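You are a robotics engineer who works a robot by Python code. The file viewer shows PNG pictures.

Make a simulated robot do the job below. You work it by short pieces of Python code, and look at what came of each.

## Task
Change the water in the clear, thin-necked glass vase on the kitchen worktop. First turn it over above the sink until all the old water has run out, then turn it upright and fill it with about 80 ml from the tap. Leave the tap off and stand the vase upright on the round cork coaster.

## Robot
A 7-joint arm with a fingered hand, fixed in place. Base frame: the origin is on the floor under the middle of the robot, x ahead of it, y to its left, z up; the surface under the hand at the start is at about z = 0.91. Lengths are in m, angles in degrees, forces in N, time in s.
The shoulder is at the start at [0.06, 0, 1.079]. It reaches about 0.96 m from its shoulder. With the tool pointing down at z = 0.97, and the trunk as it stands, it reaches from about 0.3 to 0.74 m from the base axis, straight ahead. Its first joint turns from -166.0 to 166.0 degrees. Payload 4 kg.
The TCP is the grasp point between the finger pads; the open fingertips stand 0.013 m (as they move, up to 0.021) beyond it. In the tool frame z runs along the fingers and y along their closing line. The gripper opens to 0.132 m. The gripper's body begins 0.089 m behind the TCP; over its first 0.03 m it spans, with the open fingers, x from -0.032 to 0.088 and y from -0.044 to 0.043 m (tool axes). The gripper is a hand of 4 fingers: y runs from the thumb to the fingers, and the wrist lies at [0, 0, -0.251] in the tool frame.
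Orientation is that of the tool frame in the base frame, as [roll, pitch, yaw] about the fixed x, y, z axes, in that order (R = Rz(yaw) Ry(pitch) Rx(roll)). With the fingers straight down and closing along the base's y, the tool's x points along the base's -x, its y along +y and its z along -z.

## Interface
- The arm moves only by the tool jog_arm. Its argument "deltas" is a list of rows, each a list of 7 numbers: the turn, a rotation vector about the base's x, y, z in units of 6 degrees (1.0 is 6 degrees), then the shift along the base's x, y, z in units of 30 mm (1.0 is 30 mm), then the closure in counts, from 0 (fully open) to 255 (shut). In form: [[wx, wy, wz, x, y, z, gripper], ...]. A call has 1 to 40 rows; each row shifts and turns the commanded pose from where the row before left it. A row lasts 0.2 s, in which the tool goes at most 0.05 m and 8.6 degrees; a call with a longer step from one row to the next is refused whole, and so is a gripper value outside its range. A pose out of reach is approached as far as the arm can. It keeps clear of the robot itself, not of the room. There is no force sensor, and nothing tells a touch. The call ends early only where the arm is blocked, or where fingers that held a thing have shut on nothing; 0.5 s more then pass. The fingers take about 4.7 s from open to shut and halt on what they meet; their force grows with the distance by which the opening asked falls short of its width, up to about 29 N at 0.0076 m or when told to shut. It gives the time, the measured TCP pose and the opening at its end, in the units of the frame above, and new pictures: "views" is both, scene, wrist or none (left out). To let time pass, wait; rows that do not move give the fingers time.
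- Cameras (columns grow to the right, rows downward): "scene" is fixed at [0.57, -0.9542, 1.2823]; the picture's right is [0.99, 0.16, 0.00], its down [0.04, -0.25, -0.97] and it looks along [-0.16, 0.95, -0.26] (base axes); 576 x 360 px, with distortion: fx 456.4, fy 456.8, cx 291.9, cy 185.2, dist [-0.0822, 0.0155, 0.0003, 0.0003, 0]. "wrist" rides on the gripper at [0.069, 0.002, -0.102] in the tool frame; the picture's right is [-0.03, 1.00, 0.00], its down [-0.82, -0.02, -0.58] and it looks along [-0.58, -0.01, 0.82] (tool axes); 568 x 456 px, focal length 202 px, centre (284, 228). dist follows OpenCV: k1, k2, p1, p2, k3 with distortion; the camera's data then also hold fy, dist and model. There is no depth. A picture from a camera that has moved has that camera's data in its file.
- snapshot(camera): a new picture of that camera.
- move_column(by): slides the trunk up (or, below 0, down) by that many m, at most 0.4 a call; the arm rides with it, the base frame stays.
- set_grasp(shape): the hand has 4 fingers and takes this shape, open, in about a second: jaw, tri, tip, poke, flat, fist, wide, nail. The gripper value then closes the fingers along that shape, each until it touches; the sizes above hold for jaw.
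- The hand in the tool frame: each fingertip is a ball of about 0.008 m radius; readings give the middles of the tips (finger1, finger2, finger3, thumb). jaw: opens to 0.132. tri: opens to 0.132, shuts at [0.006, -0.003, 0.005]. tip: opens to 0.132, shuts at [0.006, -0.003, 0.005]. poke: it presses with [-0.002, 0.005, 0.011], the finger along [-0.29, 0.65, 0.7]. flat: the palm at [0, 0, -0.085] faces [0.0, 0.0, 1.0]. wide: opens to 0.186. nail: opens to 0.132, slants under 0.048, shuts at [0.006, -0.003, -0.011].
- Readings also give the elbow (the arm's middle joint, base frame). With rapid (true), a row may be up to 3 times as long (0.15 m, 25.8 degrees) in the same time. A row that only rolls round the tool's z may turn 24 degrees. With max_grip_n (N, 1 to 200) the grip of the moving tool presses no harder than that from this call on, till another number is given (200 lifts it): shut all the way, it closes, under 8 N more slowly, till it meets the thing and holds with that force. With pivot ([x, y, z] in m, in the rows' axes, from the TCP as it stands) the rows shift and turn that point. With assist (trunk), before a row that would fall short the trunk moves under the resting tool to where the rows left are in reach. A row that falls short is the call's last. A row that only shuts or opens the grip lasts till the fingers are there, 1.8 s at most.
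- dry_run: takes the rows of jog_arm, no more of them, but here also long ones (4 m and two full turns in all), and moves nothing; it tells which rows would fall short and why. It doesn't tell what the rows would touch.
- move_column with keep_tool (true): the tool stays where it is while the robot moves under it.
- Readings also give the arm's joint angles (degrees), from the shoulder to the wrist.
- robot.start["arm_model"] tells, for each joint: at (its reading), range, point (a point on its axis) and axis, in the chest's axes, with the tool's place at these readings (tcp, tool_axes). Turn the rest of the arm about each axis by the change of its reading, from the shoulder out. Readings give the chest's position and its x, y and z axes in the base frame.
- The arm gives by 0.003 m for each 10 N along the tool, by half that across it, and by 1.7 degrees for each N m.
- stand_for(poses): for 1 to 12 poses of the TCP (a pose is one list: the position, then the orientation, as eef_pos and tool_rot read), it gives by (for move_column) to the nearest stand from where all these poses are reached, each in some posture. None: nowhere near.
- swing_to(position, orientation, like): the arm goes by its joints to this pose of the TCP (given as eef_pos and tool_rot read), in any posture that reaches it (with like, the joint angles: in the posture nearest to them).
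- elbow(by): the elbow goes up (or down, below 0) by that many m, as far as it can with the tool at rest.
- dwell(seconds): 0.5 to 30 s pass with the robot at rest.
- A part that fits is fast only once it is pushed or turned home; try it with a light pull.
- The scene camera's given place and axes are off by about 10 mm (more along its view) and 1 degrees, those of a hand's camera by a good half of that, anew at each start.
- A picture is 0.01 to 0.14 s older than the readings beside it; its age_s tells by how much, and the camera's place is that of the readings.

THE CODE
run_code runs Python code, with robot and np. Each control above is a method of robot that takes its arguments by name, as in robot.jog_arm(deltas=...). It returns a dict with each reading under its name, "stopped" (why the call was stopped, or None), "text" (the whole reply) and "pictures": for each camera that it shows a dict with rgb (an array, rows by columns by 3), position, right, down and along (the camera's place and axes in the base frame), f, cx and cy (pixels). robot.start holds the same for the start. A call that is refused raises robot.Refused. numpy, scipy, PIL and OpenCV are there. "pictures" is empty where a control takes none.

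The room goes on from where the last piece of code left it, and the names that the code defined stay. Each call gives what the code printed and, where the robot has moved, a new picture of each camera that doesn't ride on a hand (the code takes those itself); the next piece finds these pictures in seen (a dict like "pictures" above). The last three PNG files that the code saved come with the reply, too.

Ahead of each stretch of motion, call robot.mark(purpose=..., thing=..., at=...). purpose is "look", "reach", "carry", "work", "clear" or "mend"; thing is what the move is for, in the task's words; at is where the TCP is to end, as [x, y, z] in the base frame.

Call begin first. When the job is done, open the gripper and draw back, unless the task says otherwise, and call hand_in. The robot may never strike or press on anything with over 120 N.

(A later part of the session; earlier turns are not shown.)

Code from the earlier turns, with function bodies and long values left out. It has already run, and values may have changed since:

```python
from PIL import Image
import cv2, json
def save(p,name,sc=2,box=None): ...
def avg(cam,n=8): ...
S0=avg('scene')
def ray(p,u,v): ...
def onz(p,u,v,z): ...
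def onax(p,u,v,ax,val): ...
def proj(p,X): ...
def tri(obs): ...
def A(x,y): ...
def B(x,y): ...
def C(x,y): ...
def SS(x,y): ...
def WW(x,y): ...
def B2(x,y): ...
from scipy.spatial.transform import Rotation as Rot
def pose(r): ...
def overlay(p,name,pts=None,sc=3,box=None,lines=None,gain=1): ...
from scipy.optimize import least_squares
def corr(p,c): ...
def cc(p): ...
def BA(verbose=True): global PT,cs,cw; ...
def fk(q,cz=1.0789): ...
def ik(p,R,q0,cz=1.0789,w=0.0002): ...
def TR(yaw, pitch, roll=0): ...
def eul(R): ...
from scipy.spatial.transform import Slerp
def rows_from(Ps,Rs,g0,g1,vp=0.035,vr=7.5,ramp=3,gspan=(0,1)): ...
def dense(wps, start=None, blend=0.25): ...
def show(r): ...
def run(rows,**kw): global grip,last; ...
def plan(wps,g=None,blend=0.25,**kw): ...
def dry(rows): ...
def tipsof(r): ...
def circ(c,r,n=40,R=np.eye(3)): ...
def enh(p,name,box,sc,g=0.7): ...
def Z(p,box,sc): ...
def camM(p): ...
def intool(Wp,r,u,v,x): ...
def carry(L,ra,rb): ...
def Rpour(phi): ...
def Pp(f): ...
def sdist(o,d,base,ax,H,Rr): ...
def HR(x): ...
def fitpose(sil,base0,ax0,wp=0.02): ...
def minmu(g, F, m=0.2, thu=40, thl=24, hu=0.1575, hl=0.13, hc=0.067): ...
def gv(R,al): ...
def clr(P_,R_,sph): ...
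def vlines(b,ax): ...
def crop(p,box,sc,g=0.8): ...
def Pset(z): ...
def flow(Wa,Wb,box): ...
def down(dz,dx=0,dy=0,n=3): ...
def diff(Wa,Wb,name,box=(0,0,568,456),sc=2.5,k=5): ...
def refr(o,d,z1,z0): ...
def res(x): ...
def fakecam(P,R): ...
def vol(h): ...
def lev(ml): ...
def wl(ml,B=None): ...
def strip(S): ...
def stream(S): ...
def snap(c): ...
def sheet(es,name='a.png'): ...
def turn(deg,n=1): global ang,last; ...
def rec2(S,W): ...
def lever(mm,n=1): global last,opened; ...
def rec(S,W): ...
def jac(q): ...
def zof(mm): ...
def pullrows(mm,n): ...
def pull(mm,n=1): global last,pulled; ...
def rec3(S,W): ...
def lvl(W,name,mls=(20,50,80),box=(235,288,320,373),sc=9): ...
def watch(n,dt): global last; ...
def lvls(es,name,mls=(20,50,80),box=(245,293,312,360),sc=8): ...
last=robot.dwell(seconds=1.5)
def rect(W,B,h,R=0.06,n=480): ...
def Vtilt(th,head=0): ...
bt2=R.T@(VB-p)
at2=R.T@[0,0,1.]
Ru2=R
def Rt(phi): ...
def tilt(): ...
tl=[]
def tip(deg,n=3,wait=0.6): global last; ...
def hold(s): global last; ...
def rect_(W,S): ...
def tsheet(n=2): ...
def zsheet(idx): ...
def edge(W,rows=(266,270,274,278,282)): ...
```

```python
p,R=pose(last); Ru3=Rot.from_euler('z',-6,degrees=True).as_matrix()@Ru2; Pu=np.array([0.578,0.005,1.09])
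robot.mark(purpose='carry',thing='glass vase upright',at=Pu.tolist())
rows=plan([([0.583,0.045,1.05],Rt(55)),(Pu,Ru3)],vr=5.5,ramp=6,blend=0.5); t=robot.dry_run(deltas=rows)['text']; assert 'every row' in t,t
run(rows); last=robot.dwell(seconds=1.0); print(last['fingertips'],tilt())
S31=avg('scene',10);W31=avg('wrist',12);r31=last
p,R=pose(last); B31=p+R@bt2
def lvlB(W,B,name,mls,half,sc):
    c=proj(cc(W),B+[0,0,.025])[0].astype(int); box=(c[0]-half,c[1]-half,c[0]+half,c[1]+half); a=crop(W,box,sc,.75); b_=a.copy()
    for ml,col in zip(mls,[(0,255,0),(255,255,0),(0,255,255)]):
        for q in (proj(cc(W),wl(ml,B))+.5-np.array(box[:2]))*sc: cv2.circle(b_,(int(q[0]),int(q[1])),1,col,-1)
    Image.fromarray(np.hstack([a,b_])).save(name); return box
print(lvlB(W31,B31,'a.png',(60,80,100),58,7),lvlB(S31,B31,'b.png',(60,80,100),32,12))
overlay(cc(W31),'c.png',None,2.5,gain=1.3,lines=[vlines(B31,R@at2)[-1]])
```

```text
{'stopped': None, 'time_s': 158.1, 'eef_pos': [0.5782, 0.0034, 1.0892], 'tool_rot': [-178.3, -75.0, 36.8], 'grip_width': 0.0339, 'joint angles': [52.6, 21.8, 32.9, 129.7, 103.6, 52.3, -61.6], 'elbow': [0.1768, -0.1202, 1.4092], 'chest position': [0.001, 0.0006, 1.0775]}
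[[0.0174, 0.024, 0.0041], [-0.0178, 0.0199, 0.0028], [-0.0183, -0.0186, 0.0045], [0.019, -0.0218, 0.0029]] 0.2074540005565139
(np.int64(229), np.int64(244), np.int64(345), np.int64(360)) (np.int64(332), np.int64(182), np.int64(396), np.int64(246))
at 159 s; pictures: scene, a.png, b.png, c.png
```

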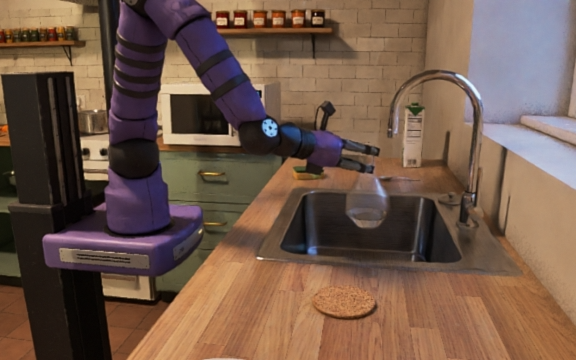

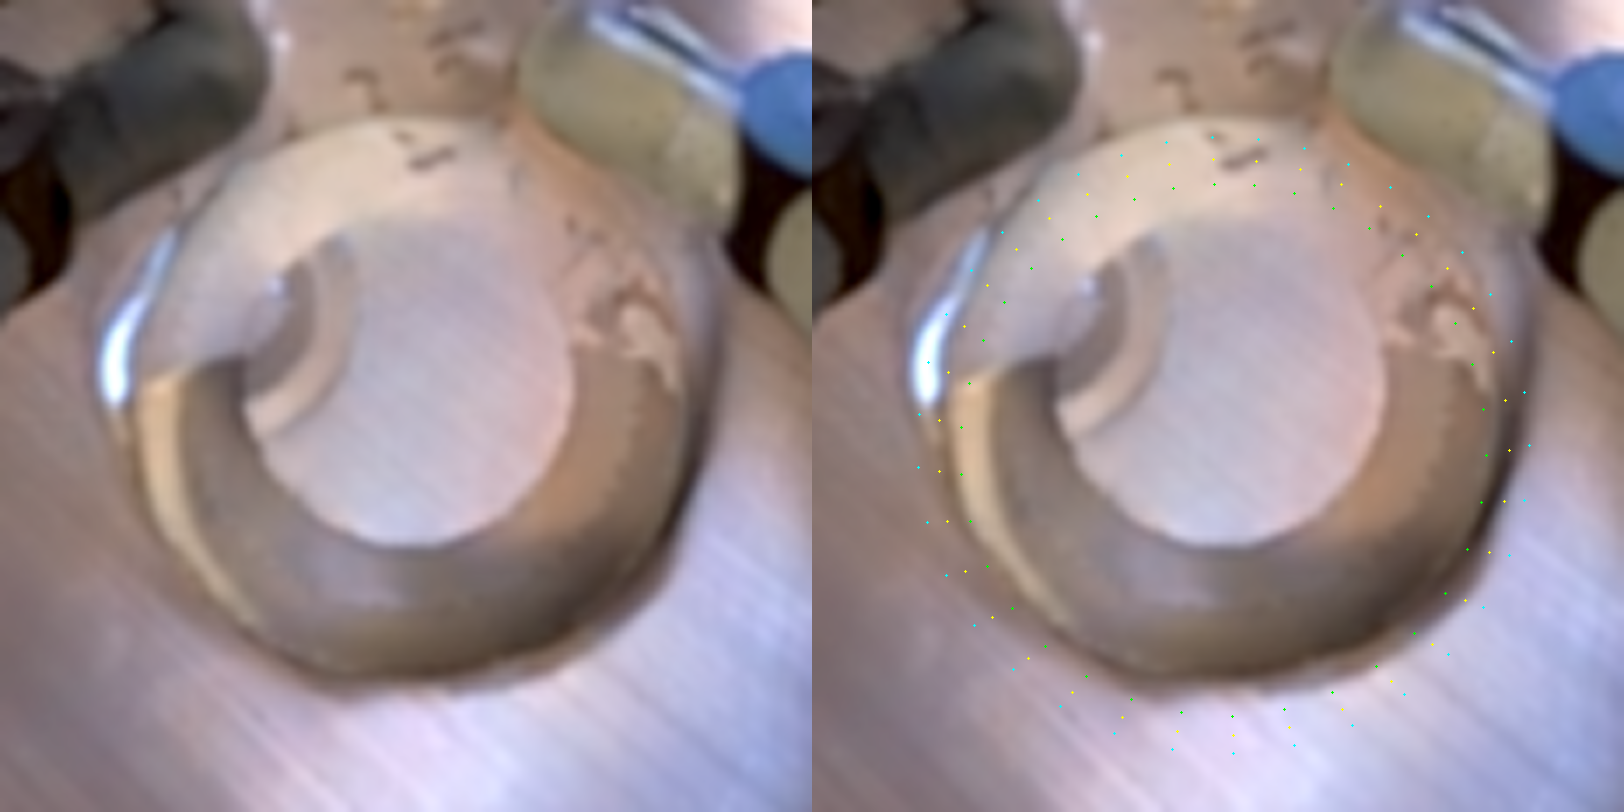

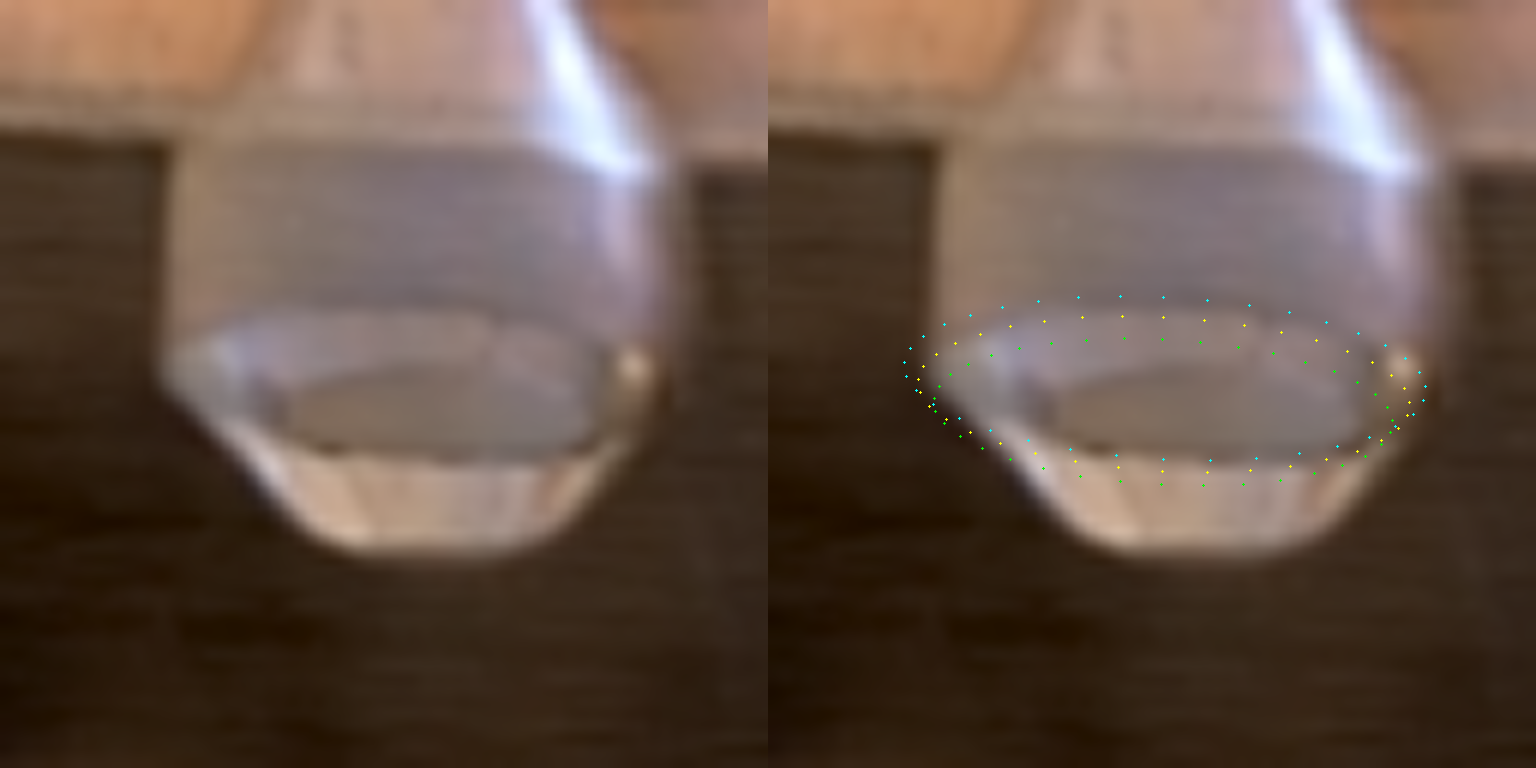

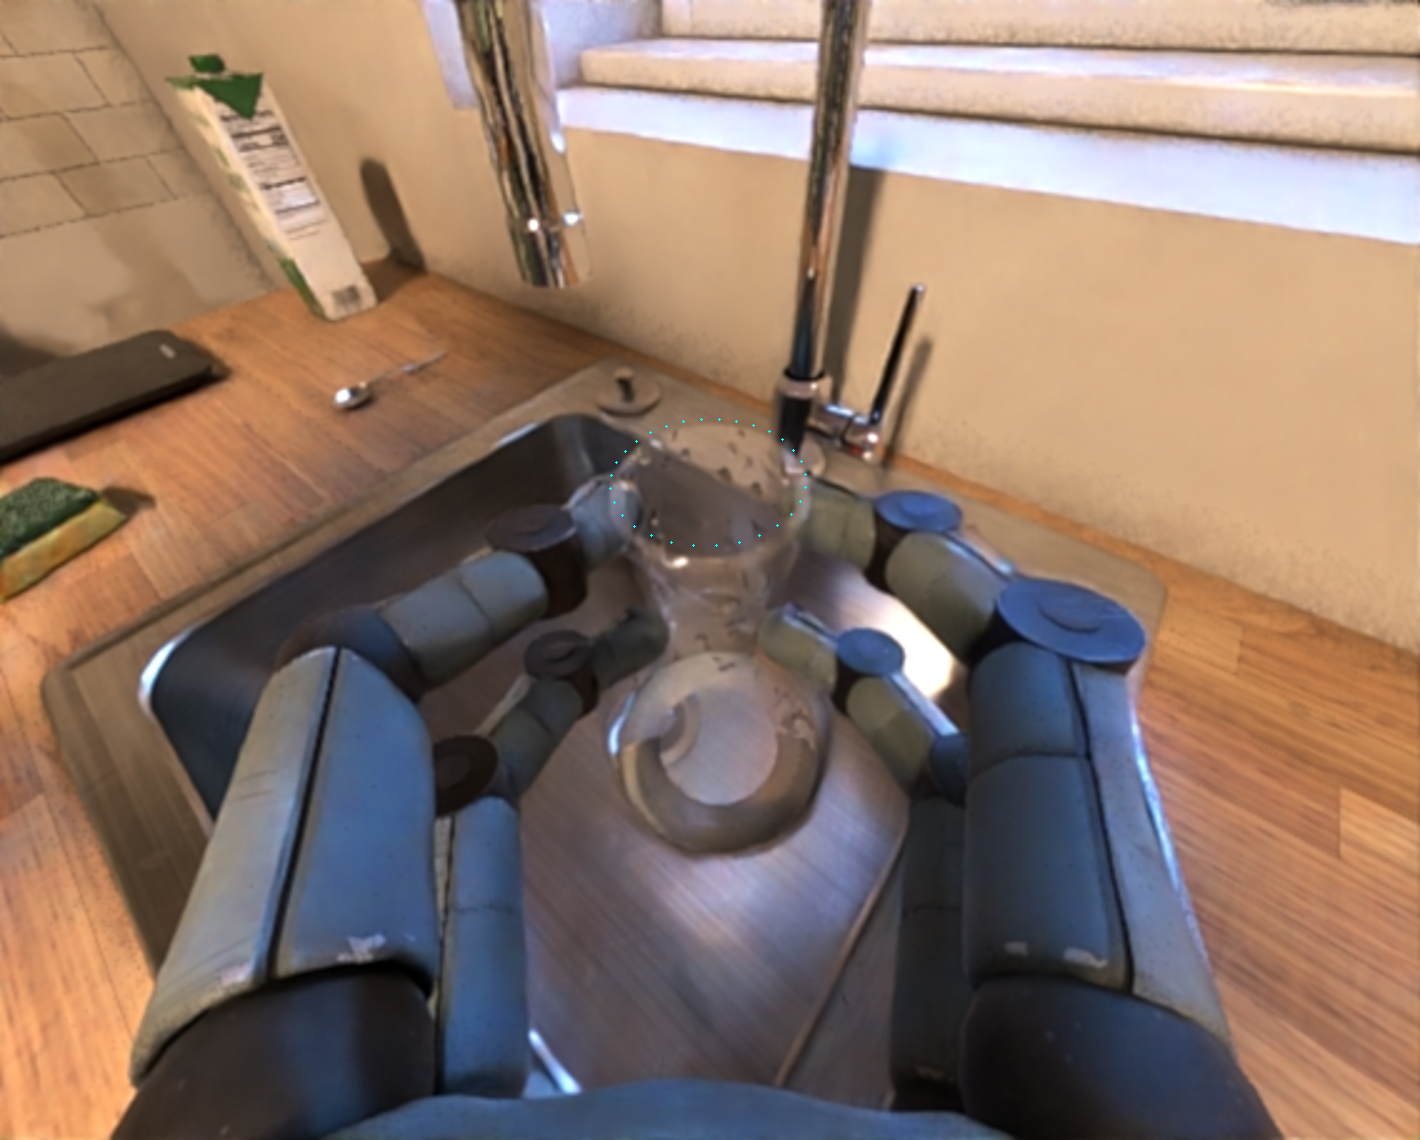

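```python
w31=Z(W31,(229,244),7);s31=Z(S31,(332,182),12);w31f=Z(W31,(0,0),2.5)
sil31=[w31(*q) for q in [(88,340),(120,500),(215,640),(420,705),(600,645),(700,480),(720,330)]]+[w31f(*q) for q in [(612,492),(810,490),(710,423),(650,440),(780,440)]]+[s31(*q) for q in [(172,170),(163,370),(225,440),(300,525),(430,557),(560,530),(630,450),(675,370),(682,200),(630,80)]]
p,R=pose(last); b,ax=fitpose(sil31,B31,R@at2,wp=0.1); print(b,B31,ax,np.degrees(np.arccos(ax[2])))
top={'w':[w31(*q) for q in [(133,400),(160,290),(245,170),(400,116),(480,122),(690,390),(660,540),(570,630),(410,676),(270,640),(170,545)]],'s':[s31(*q) for q in [(185,368),(270,325),(420,308),(560,328),(655,385),(590,448),(450,463),(310,447),(225,412)]]}
bot={'w':[w31(*q) for q in [(243,385),(270,470),(330,528),(410,547),(500,520),(555,455),(574,380),(560,315)]],'s':[]}
def res(x):
    z1,r1,d,r0=x[:4]; r=[]
    for i,k in enumerate(top):
        c=x[4+2*i:6+2*i]
        r+=[(np.linalg.norm(onz(cc(p_),u,v,z1)[:2]-c)-r1)*(1 if k=='w' else .3) for p_,u,v in top[k]]
        cb=np.r_[c,z1]-ax*d
        for p_,u,v in bot[k]:
            o,dd=ray(cc(p_),u,v); P=o+dd*(z1-o[2])/dd[2]; h=dd[:2]/1.333; e=np.r_[h,-np.sqrt(1-h@h)]; Q=P+e*((cb-P)@ax)/(e@ax)
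            # the tilted cone's surface centre lies off the axis
            r.append(np.linalg.norm(Q-cb+np.r_[ax[:2],0]*r1*0.83)-r0)
        r+=list((c-x[4:].reshape(2,2).mean(0))*0.5)
    return np.array(r)*1000
s=least_squares(res,np.r_[b[2]+.025,.044,.02,.028,list(b[:2])*2],x_scale=.001); print(s.x,'level above base',s.x[0]-b[2],s.fun.round(1))
print('ml by radius',(s.x[1]**3-.0279**3)/.7957*1e6,'by level',vol(s.x[0]-b[2]))
overlay(cc(S31),'a.png',None,14,(335,175,400,240),gain=1.7,lines=[vlines(b,ax)[0],circ(b+ax*.0058,.0279)])
print(S31['rgb'][200:234,364:371].mean((1,2)).round(0)); print(proj(cc(S31),vlines(b,ax)[0])[:,1].max(),proj(cc(S31),circ(b+ax*.0058,.0279))[:,1].max())
```

```text
[-3.  -1.5 -0.1  0.2  1.  -0.7 -2.5 -0.6 -0.7 -0.1 -0.2  0.2 -0.3 -0.8
 -1.7 -0.2  0.4  0.3 -0.7 -4.3 -0.5 -2.8 -0.3 -0.3  0.3  0.8 -0.8 -0.1]
[0.5894 0.0152 0.9416] [0.5813 0.0069 0.9376] [-0.0788 -0.0821  0.9935] 6.533336978967381
[0.9633 0.0444 0.0324 0.0288 0.5875 0.0113 0.5871 0.011 ] level above base 0.02172319578693893 [-0.2 -1.1  0.5  0.4  0.7 -0.9  0.5  0.1  0.1  0.4  0.6  0.1 -0.1  0.1
 -0.1  0.1 -0.1  0.1 -0.1  0.1  0.1 -0.1 -0.9  0.  -0.2 -1.  -0.5 -0.1
 -0.  -0.6 -0.1 -0.1]
ml by radius 82.92001237724693 by level 60.38525502837736
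[ 84.  83.  83.  80.  78.  78.  73.  74.  85.  88.  89.  87.  79.  74.
  75.  76.  76.  75.  73.  70.  83. 107. 109. 108. 109. 108. 108.  83.
  54.  39.  34.  34.  32.  33.]
227.68898474449804 224.10408003411226
at 159 s; pictures: a.png
```

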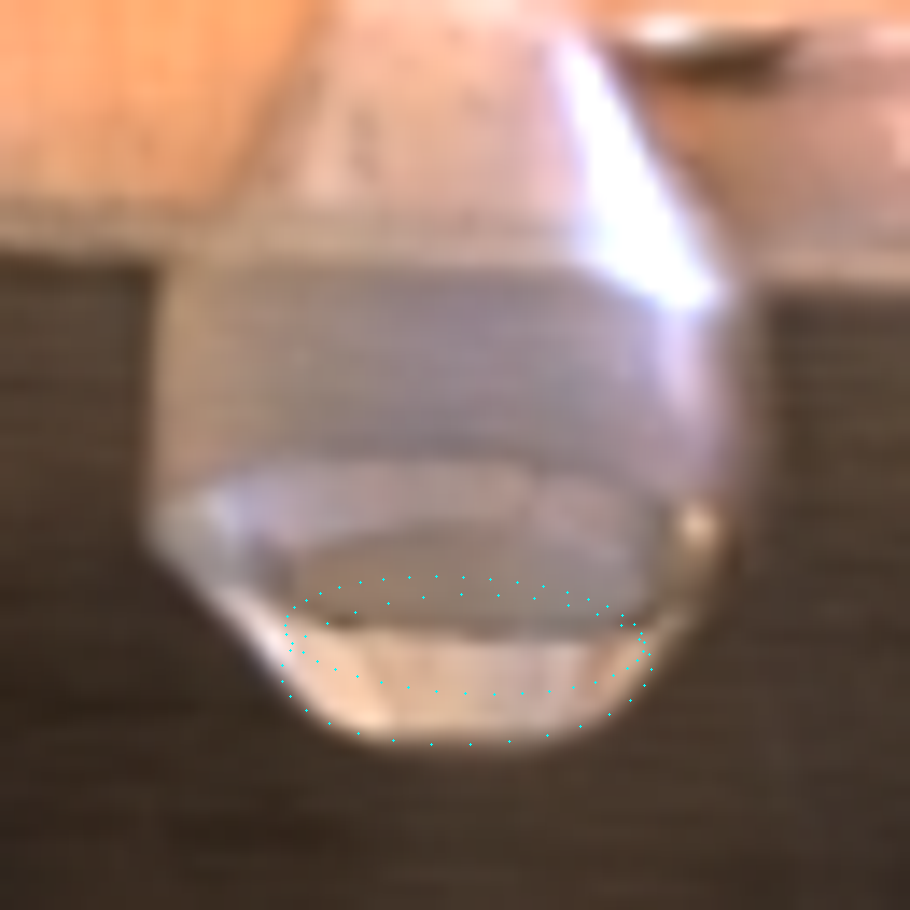

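```python
sil31b=[q for i,q in enumerate(sil31) if i not in (0,6,14,15,16,17,18,19,21)]
b,ax=fitpose(sil31b,B31,R@at2,wp=0.3); print(b,ax,np.degrees(np.arccos(ax[2])))
# centre of the water surface and the grip point also give the axis
gc=tipsof(last).mean(0); print(gc,(gc-np.array([.5873,.0111,.9633]))/0.125)
bt3=R.T@(b-p); at3=R.T@ax
Rc=Rot.from_euler('z',-27,degrees=True).as_matrix()@Rot.from_rotvec(np.cross(ax,[0,0,1])).as_matrix()@R
CO=np.array([0.5505,-0.2868])
def Pc(z): return np.r_[CO,z]-Rc@bt3
Rmid=Slerp([0,1],Rot.from_matrix([R,Rc]))(0.85).as_matrix()
wps=[(Pc(0.955)+[0.003,0.03,0],Rmid),(Pc(0.927),Rc)]
rows=plan(wps,vp=0.024,ramp=6,blend=0.3); dry(rows); print(Pc(.916),eul(Rc))
```

```text
[-1.  -0.1 -0.2  0.5 -1.  -0.   0.3 -0.  -0.2  0.3  1.2 -0.7 -0.8  0.1
  0.  -0.2  1.5 -1.5  0. ]
[0.589  0.0143 0.9373] [-0.0507 -0.0538  0.9973] 4.238558403879375
[0.5815 0.0053 1.0882] [-0.0467 -0.0466  0.9995]
18 every row is in reach
fingertips at the last pose, as now bent (base frame): [[0.561, -0.308, 1.095], [0.548, -0.307, 1.062], [0.541, -0.268, 1.061], [0.551, -0.263, 1.096]]
[ 0.5467 -0.2874  1.0684] [179.4859 -70.8149  11.9177]
at 159 s; pictures: scene
```

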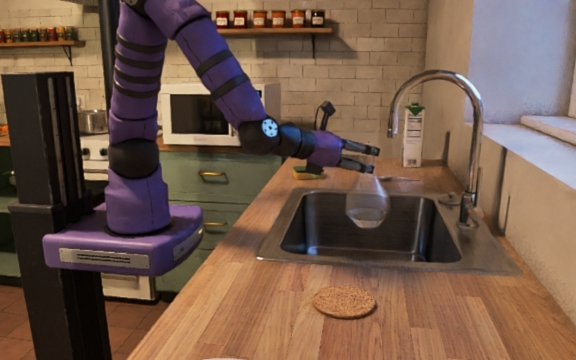

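```python
robot.mark(purpose='carry',thing='glass vase onto the cork coaster',at=Pc(.916).tolist())
run(rows)
S32=avg('scene',10);W32=avg('wrist',10);r32=last
p,R=pose(last); b=p+R@bt3; ax=R@at3; print(b,ax)
Lc=vlines(b,ax)
overlay(cc(S32),'a.png',None,7,(280,175,410,335),gain=1.2,lines=[Lc[0],Lc[-1],circ(np.r_[CO,.916],.051)]); print(lvlB(W32,b,'b.png',(60,80,100),62,7)); print(lvlB(S32,b,'c.png',(60,80,100),40,10))
```

```text
{'stopped': None, 'time_s': 163.2, 'eef_pos': [0.5451, -0.287, 1.0792], 'tool_rot': [178.8, -70.9, 12.6], 'grip_width': 0.0339, 'joint angles': [68.2, 25.4, 18.7, 118.1, 95.8, 52.0, -51.9], 'elbow': [0.1377, -0.1736, 1.3991], 'chest position': [0.001, 0.0005, 1.0776]}
[ 0.5492 -0.2869  0.9268] [-0.0024  0.0035  1.    ]
(np.int64(222), np.int64(233), np.int64(346), np.int64(357))
(np.int64(303), np.int64(238), np.int64(383), np.int64(318))
at 163 s; pictures: scene, a.png, b.png, c.png
```

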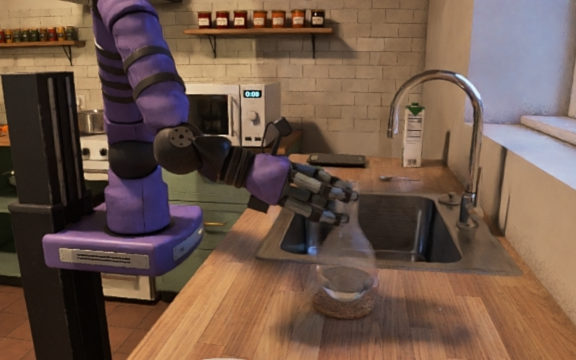

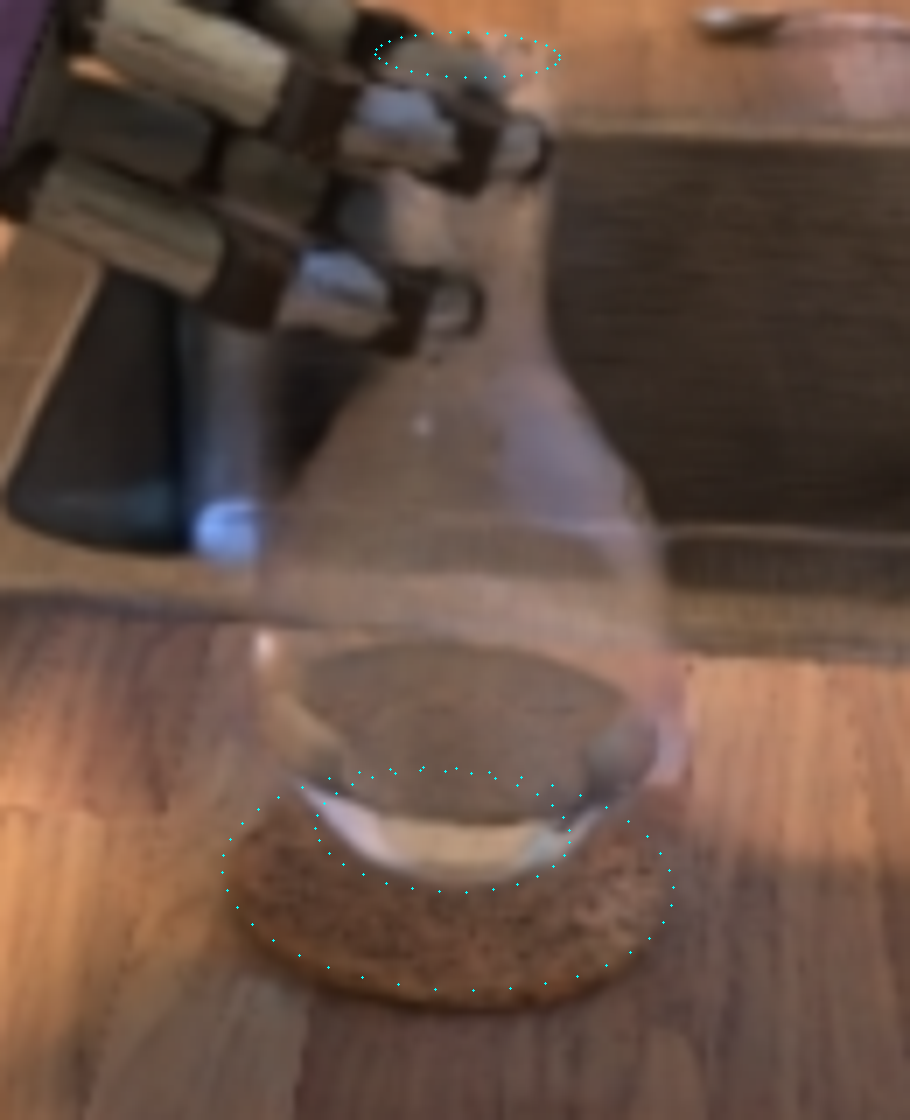

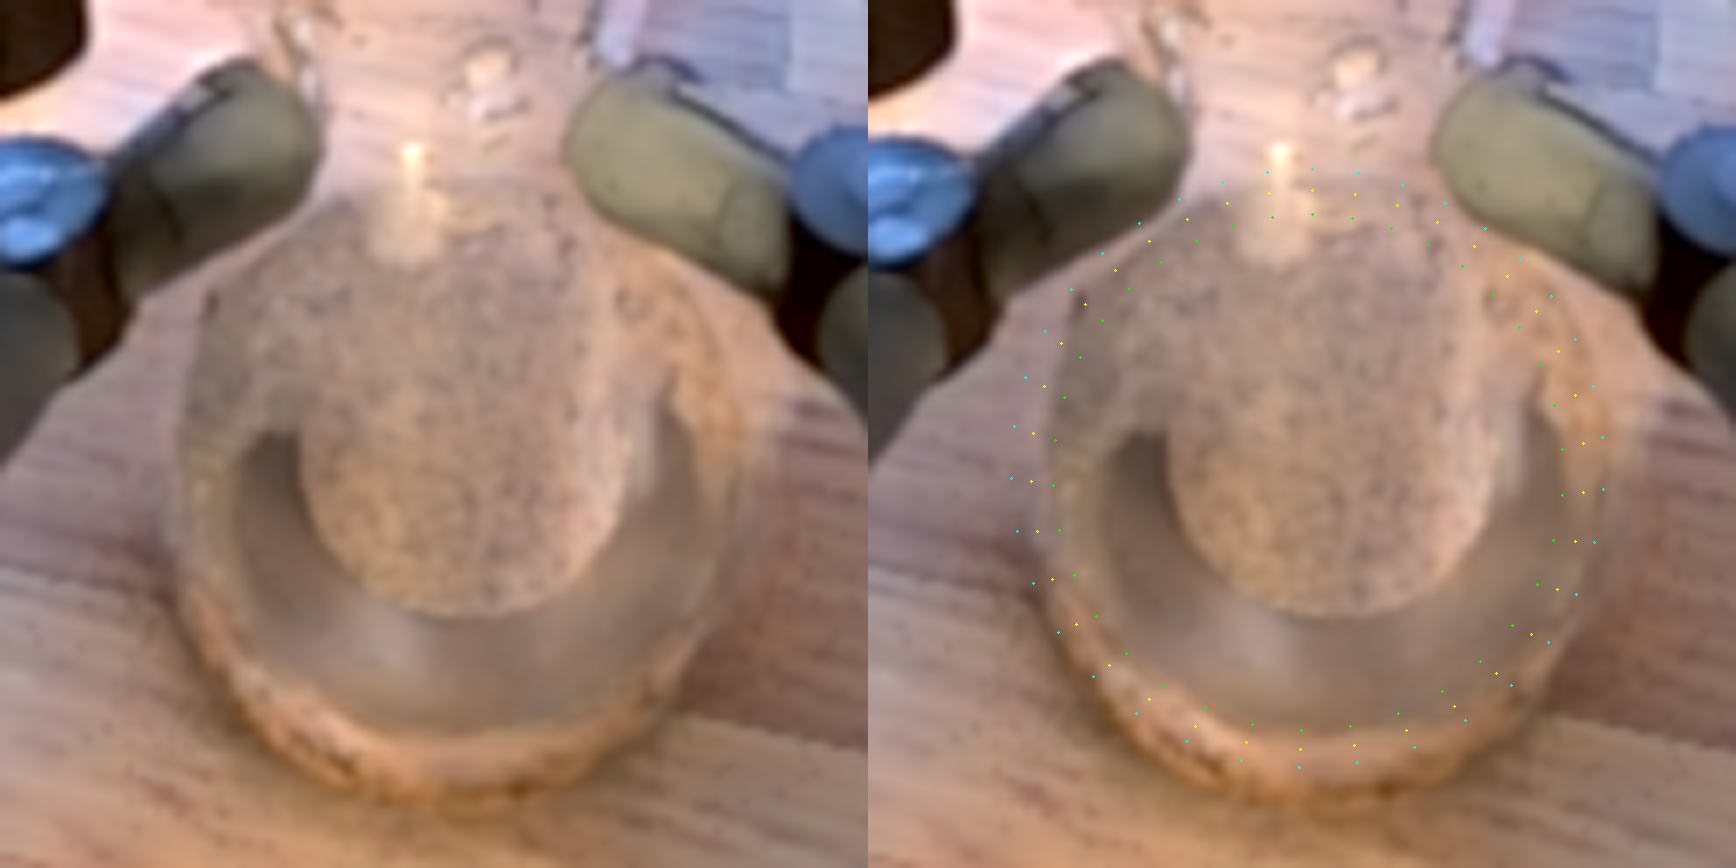

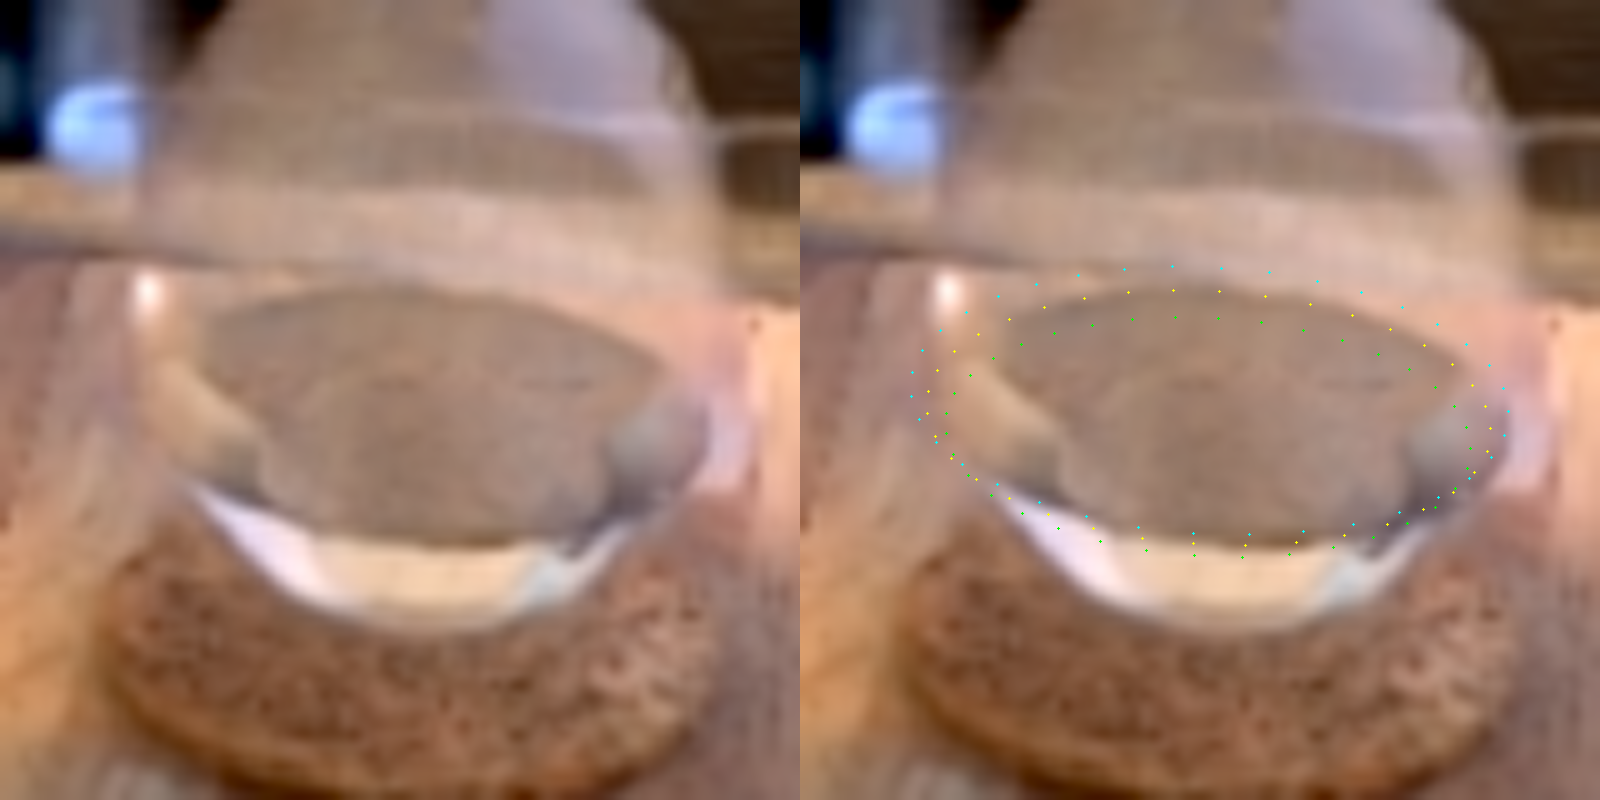

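```python
p,R=pose(last); wv=-R[:,1]*1.0/6; d=np.array([0.0015,0.0004,-0.014])/.03
run([[*(wv*k1),*(d*k2),255] for k1,k2 in zip((.4,.4,.2,0,0,0),(.15,.25,.22,.17,.12,.09))])
p2,R2=pose(last); print(p2+R2@bt3,R2@at3,p2-p)
S33=avg('scene',6); overlay(cc(S33),'a.png',None,7,(280,175,410,335),gain=1.2)
```

```text
{'stopped': None, 'time_s': 164.7, 'eef_pos': [0.5477, -0.2868, 1.068], 'tool_rot': [178.8, -70.0, 12.4], 'grip_width': 0.0339, 'joint angles': [67.5, 26.6, 18.4, 117.9, 96.0, 51.0, -52.8], 'elbow': [0.1453, -0.1751, 1.394], 'chest position': [0.0007, 0.0006, 1.0777]}
[ 0.5495 -0.2872  0.9155] [0.013  0.0069 0.9999] [ 0.0026  0.0002 -0.0112]
at 165 s; pictures: scene, a.png
```

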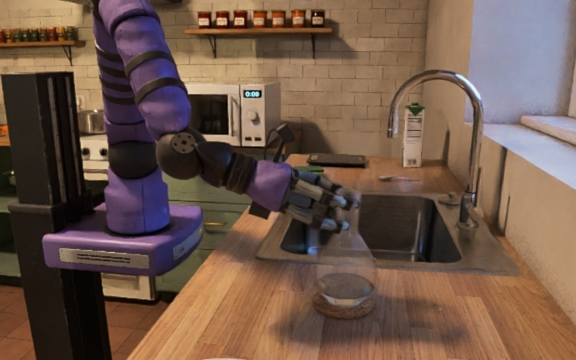

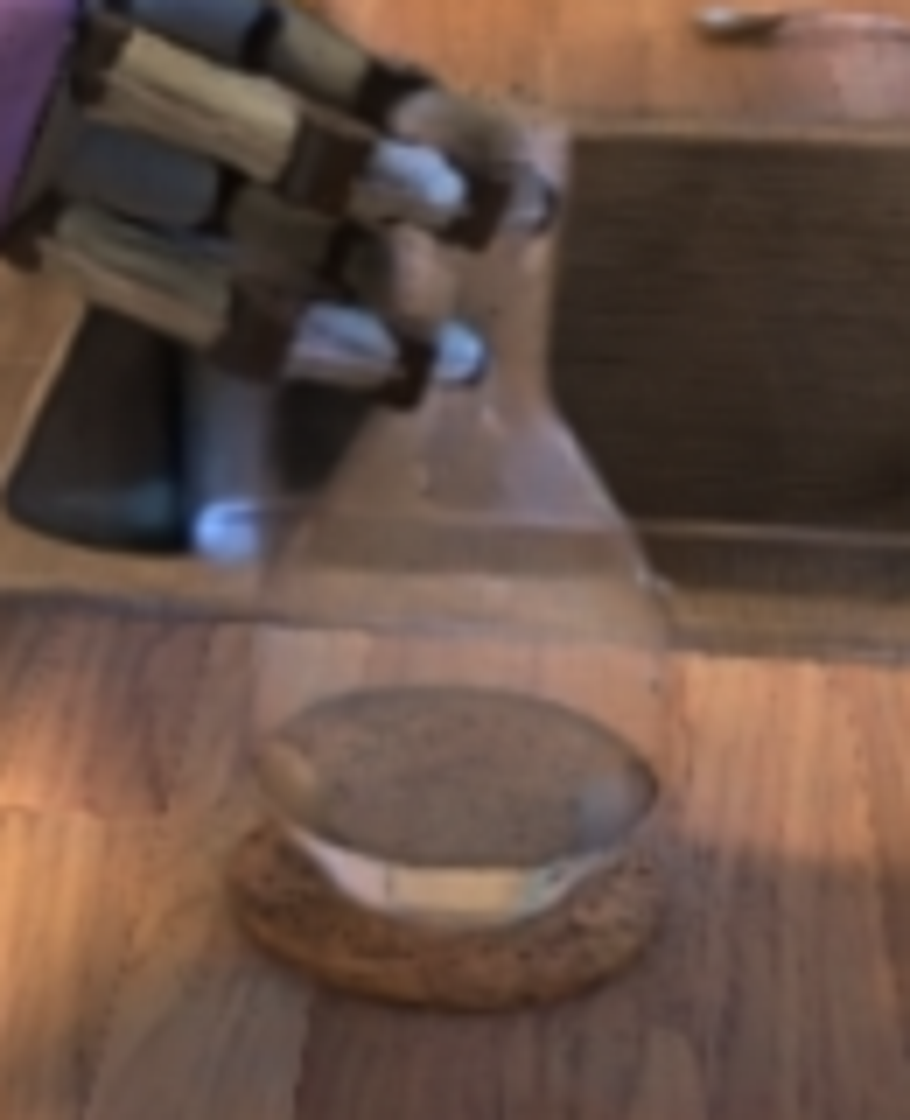

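```python
p,R=pose(last); Pe=p-0.15*R[:,2]+[0,0,0.04]
robot.mark(purpose='clear',thing='glass vase',at=Pe.tolist())
run([[0,0,0,0,0,0.04,198],[0,0,0,0,0,0.03,188],[0,0,0,0,0,0.02,178],[0,0,0,0,0,0,135]]); assert last['grip_width']>0.055
rows=plan([(p-0.06*R[:,2]+[0,0,.004],R),(Pe,R)],g=0,vp=0.018,ramp=4,blend=0.4); t=robot.dry_run(deltas=rows)['text']; assert 'every row' in t,t
run(rows)
S34=avg('scene',10);W34=avg('wrist',10)
Bf=np.array([0.5518,-0.2872,0.9155])
print(lvlB(S34,Bf,'a.png',(60,80,100),40,10)); overlay(cc(W34),'b.png',None,2.5,gain=1.2); save(S34,'c.png',3)
ref=strip(S0); print(stream(S34))
```

```text
{'stopped': None, 'time_s': 166.3, 'eef_pos': [0.5492, -0.2858, 1.0679], 'tool_rot': [178.8, -69.8, 12.4], 'grip_width': 0.0616, 'joint angles': [67.4, 26.4, 18.4, 118.1, 96.0, 50.9, -52.7], 'elbow': [0.1435, -0.1794, 1.3955], 'chest position': [0.0009, 0.0006, 1.0776]}
{'stopped': None, 'time_s': 169.3, 'eef_pos': [0.4087, -0.3153, 1.1585], 'tool_rot': [178.8, -69.8, 12.4], 'grip_width': 0.1312, 'joint angles': [80.3, 10.9, 9.2, 120.5, 77.9, 70.1, -38.3], 'elbow': [0.0845, -0.1008, 1.4361], 'chest position': [0.0008, 0.0006, 1.0776]}
(np.int64(304), np.int64(245), np.int64(384), np.int64(325))
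(np.float64(1.0414565800456048), np.float64(1.0045087057098012))
at 169 s; pictures: scene, a.png, b.png, c.png
```

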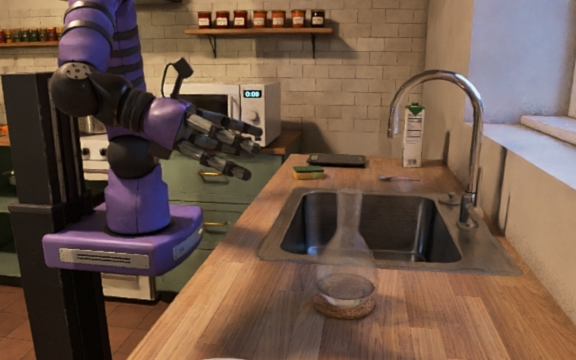

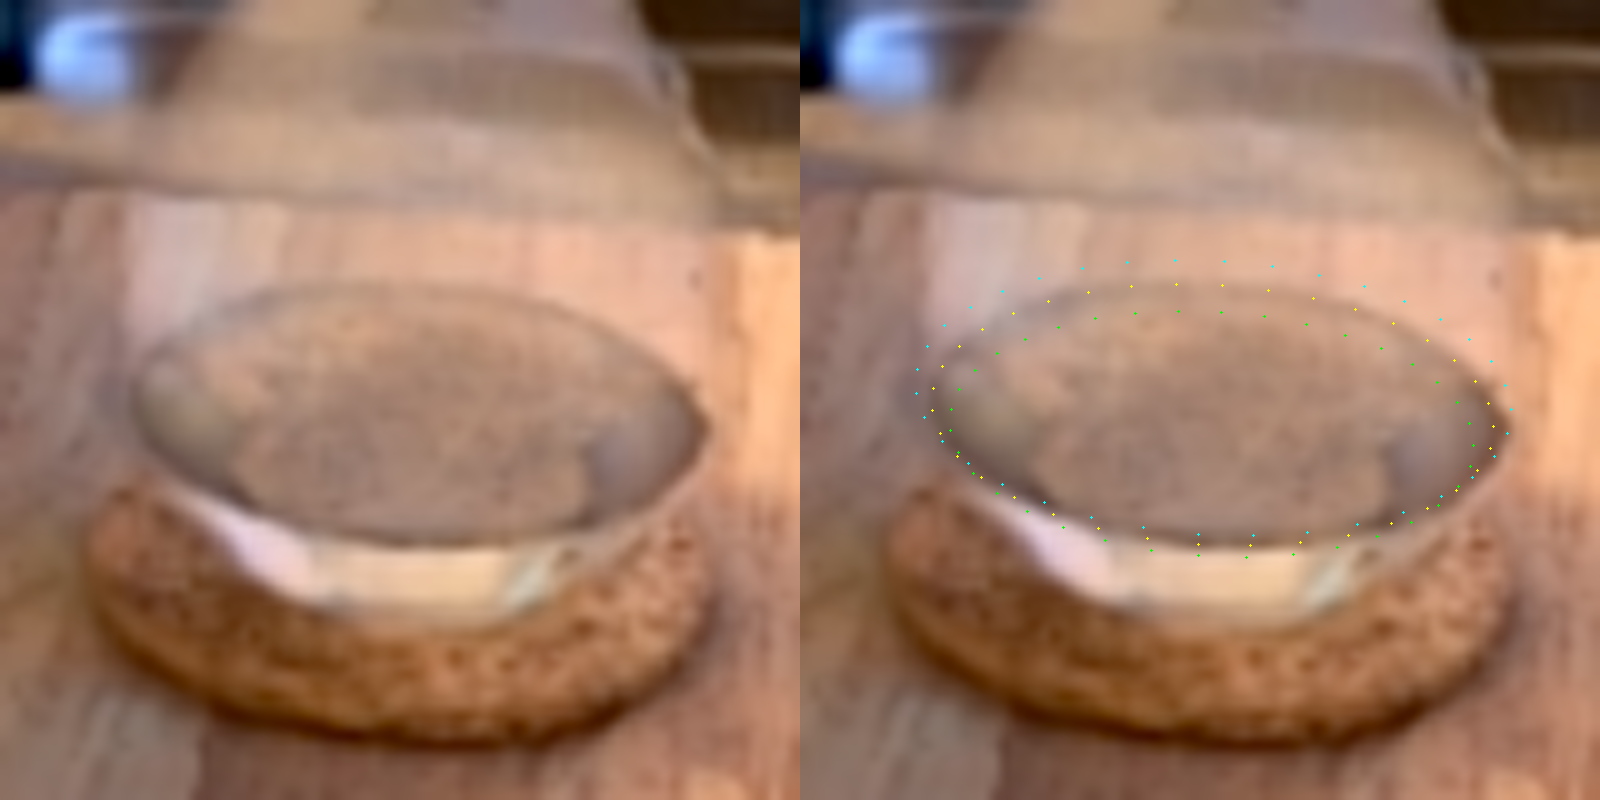

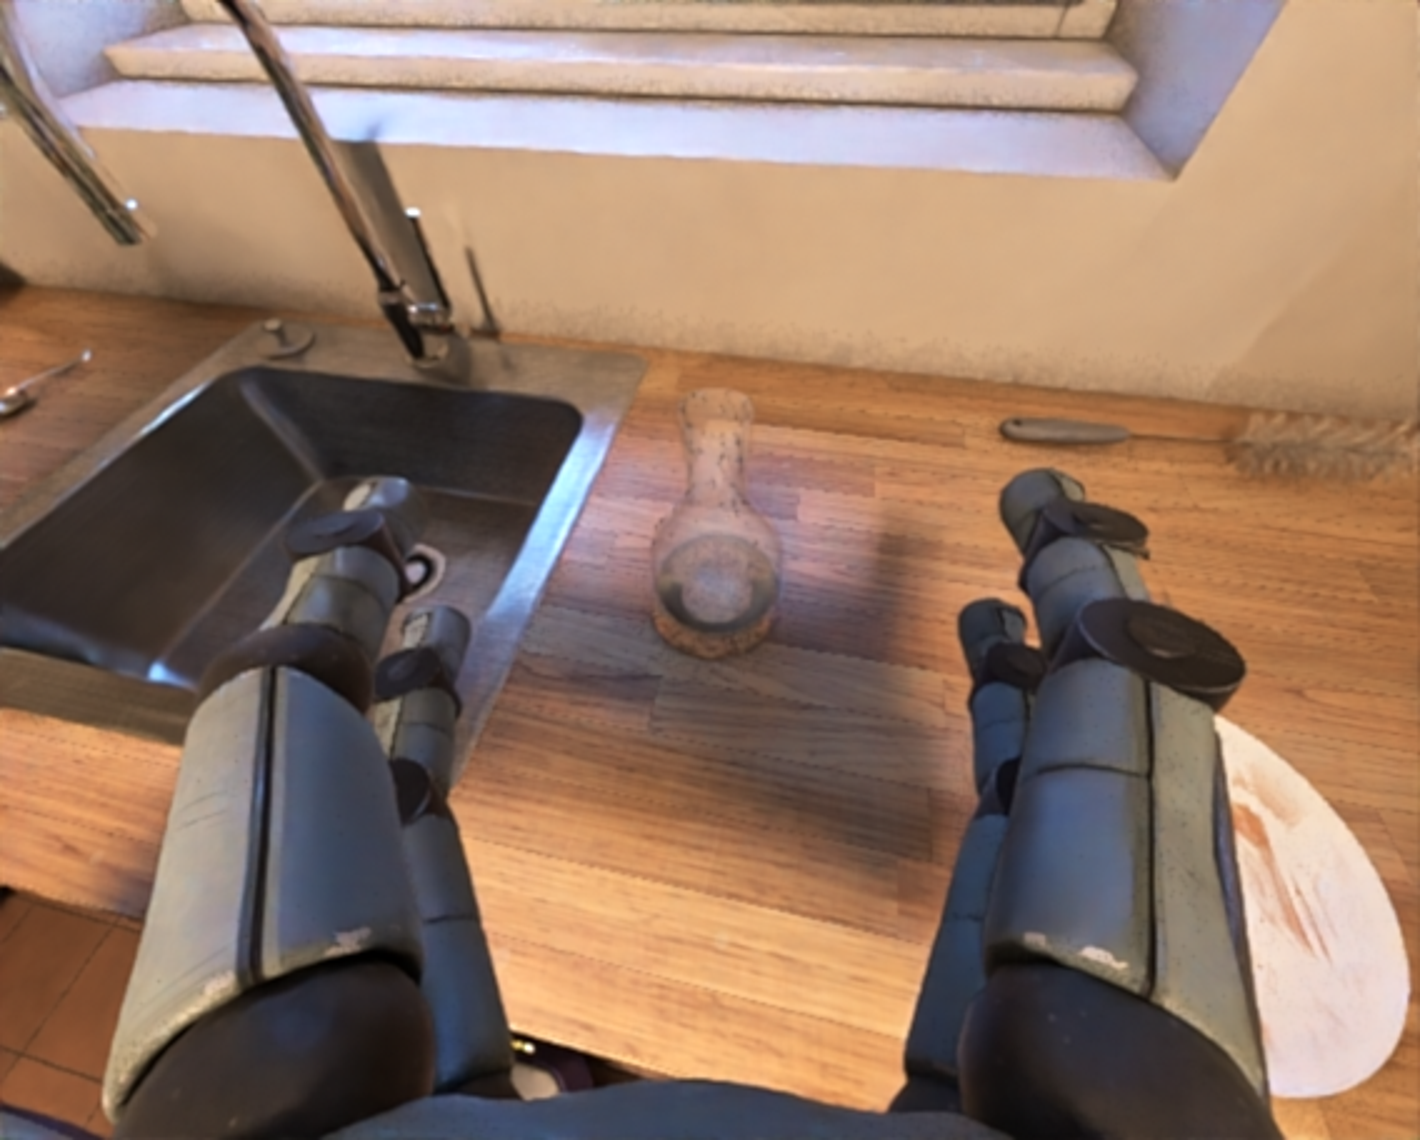

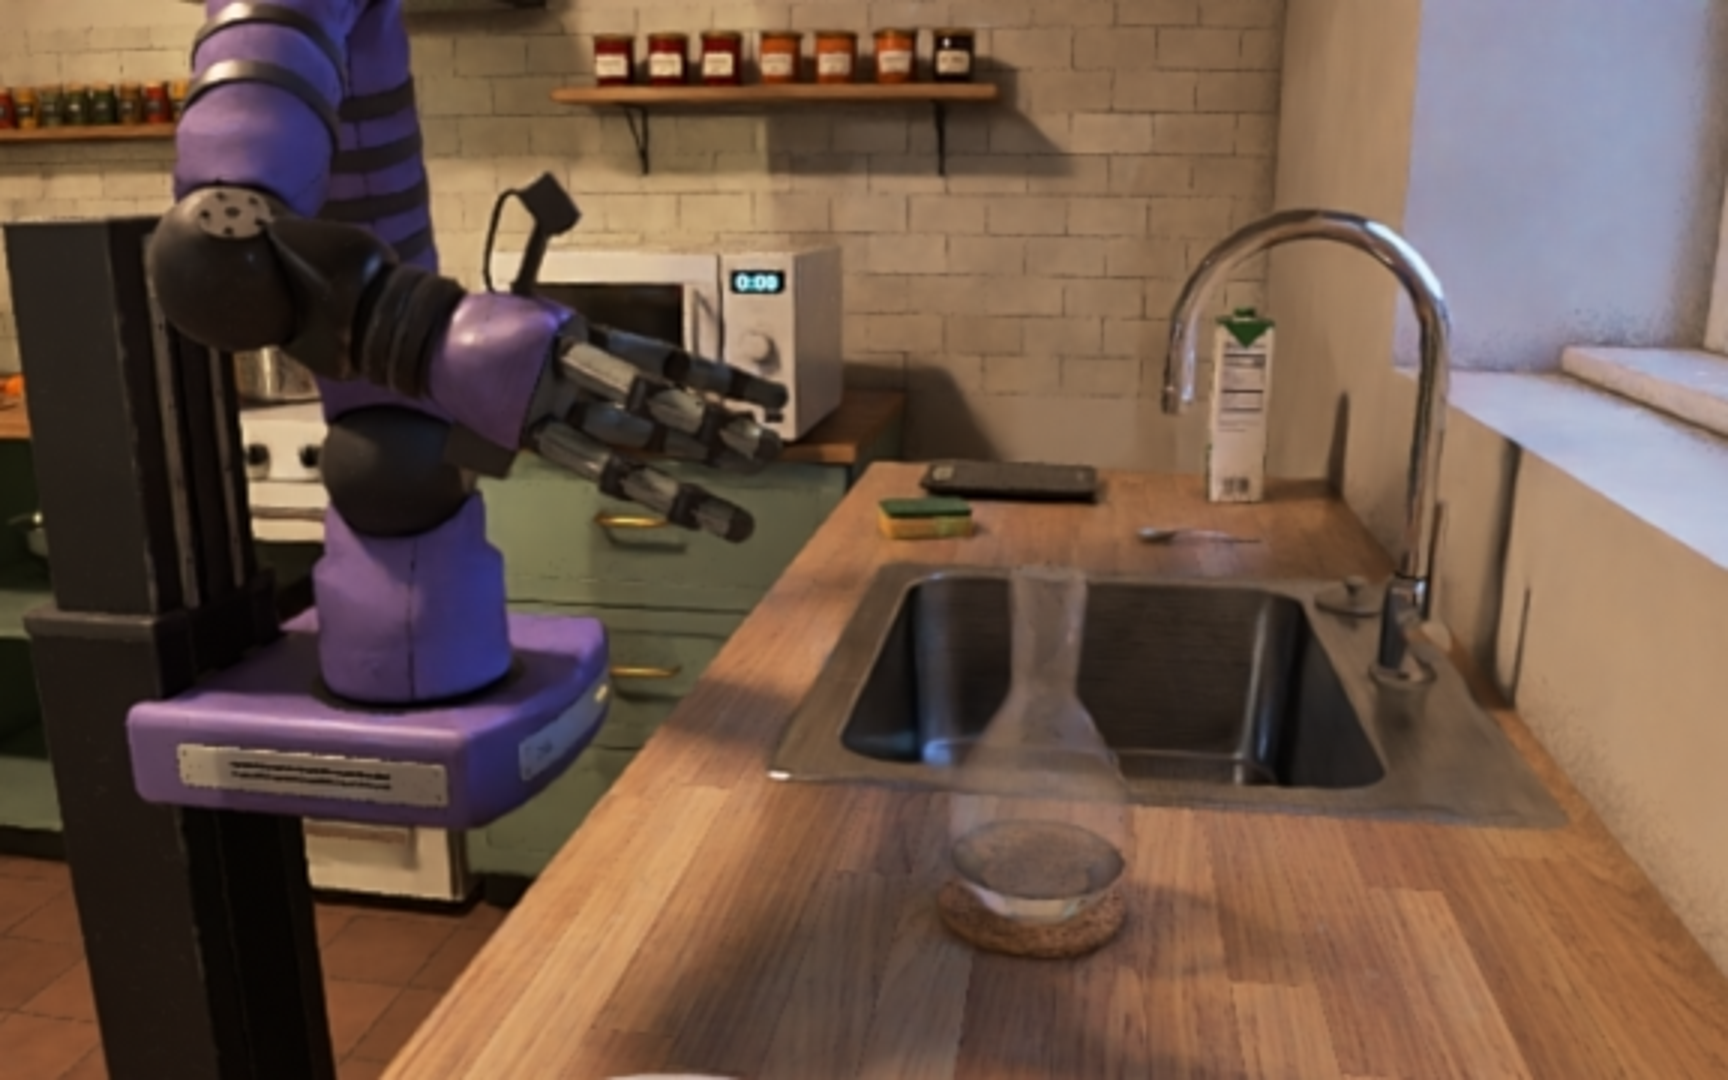

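Request:
hand_in()

```text
Handed in.
```

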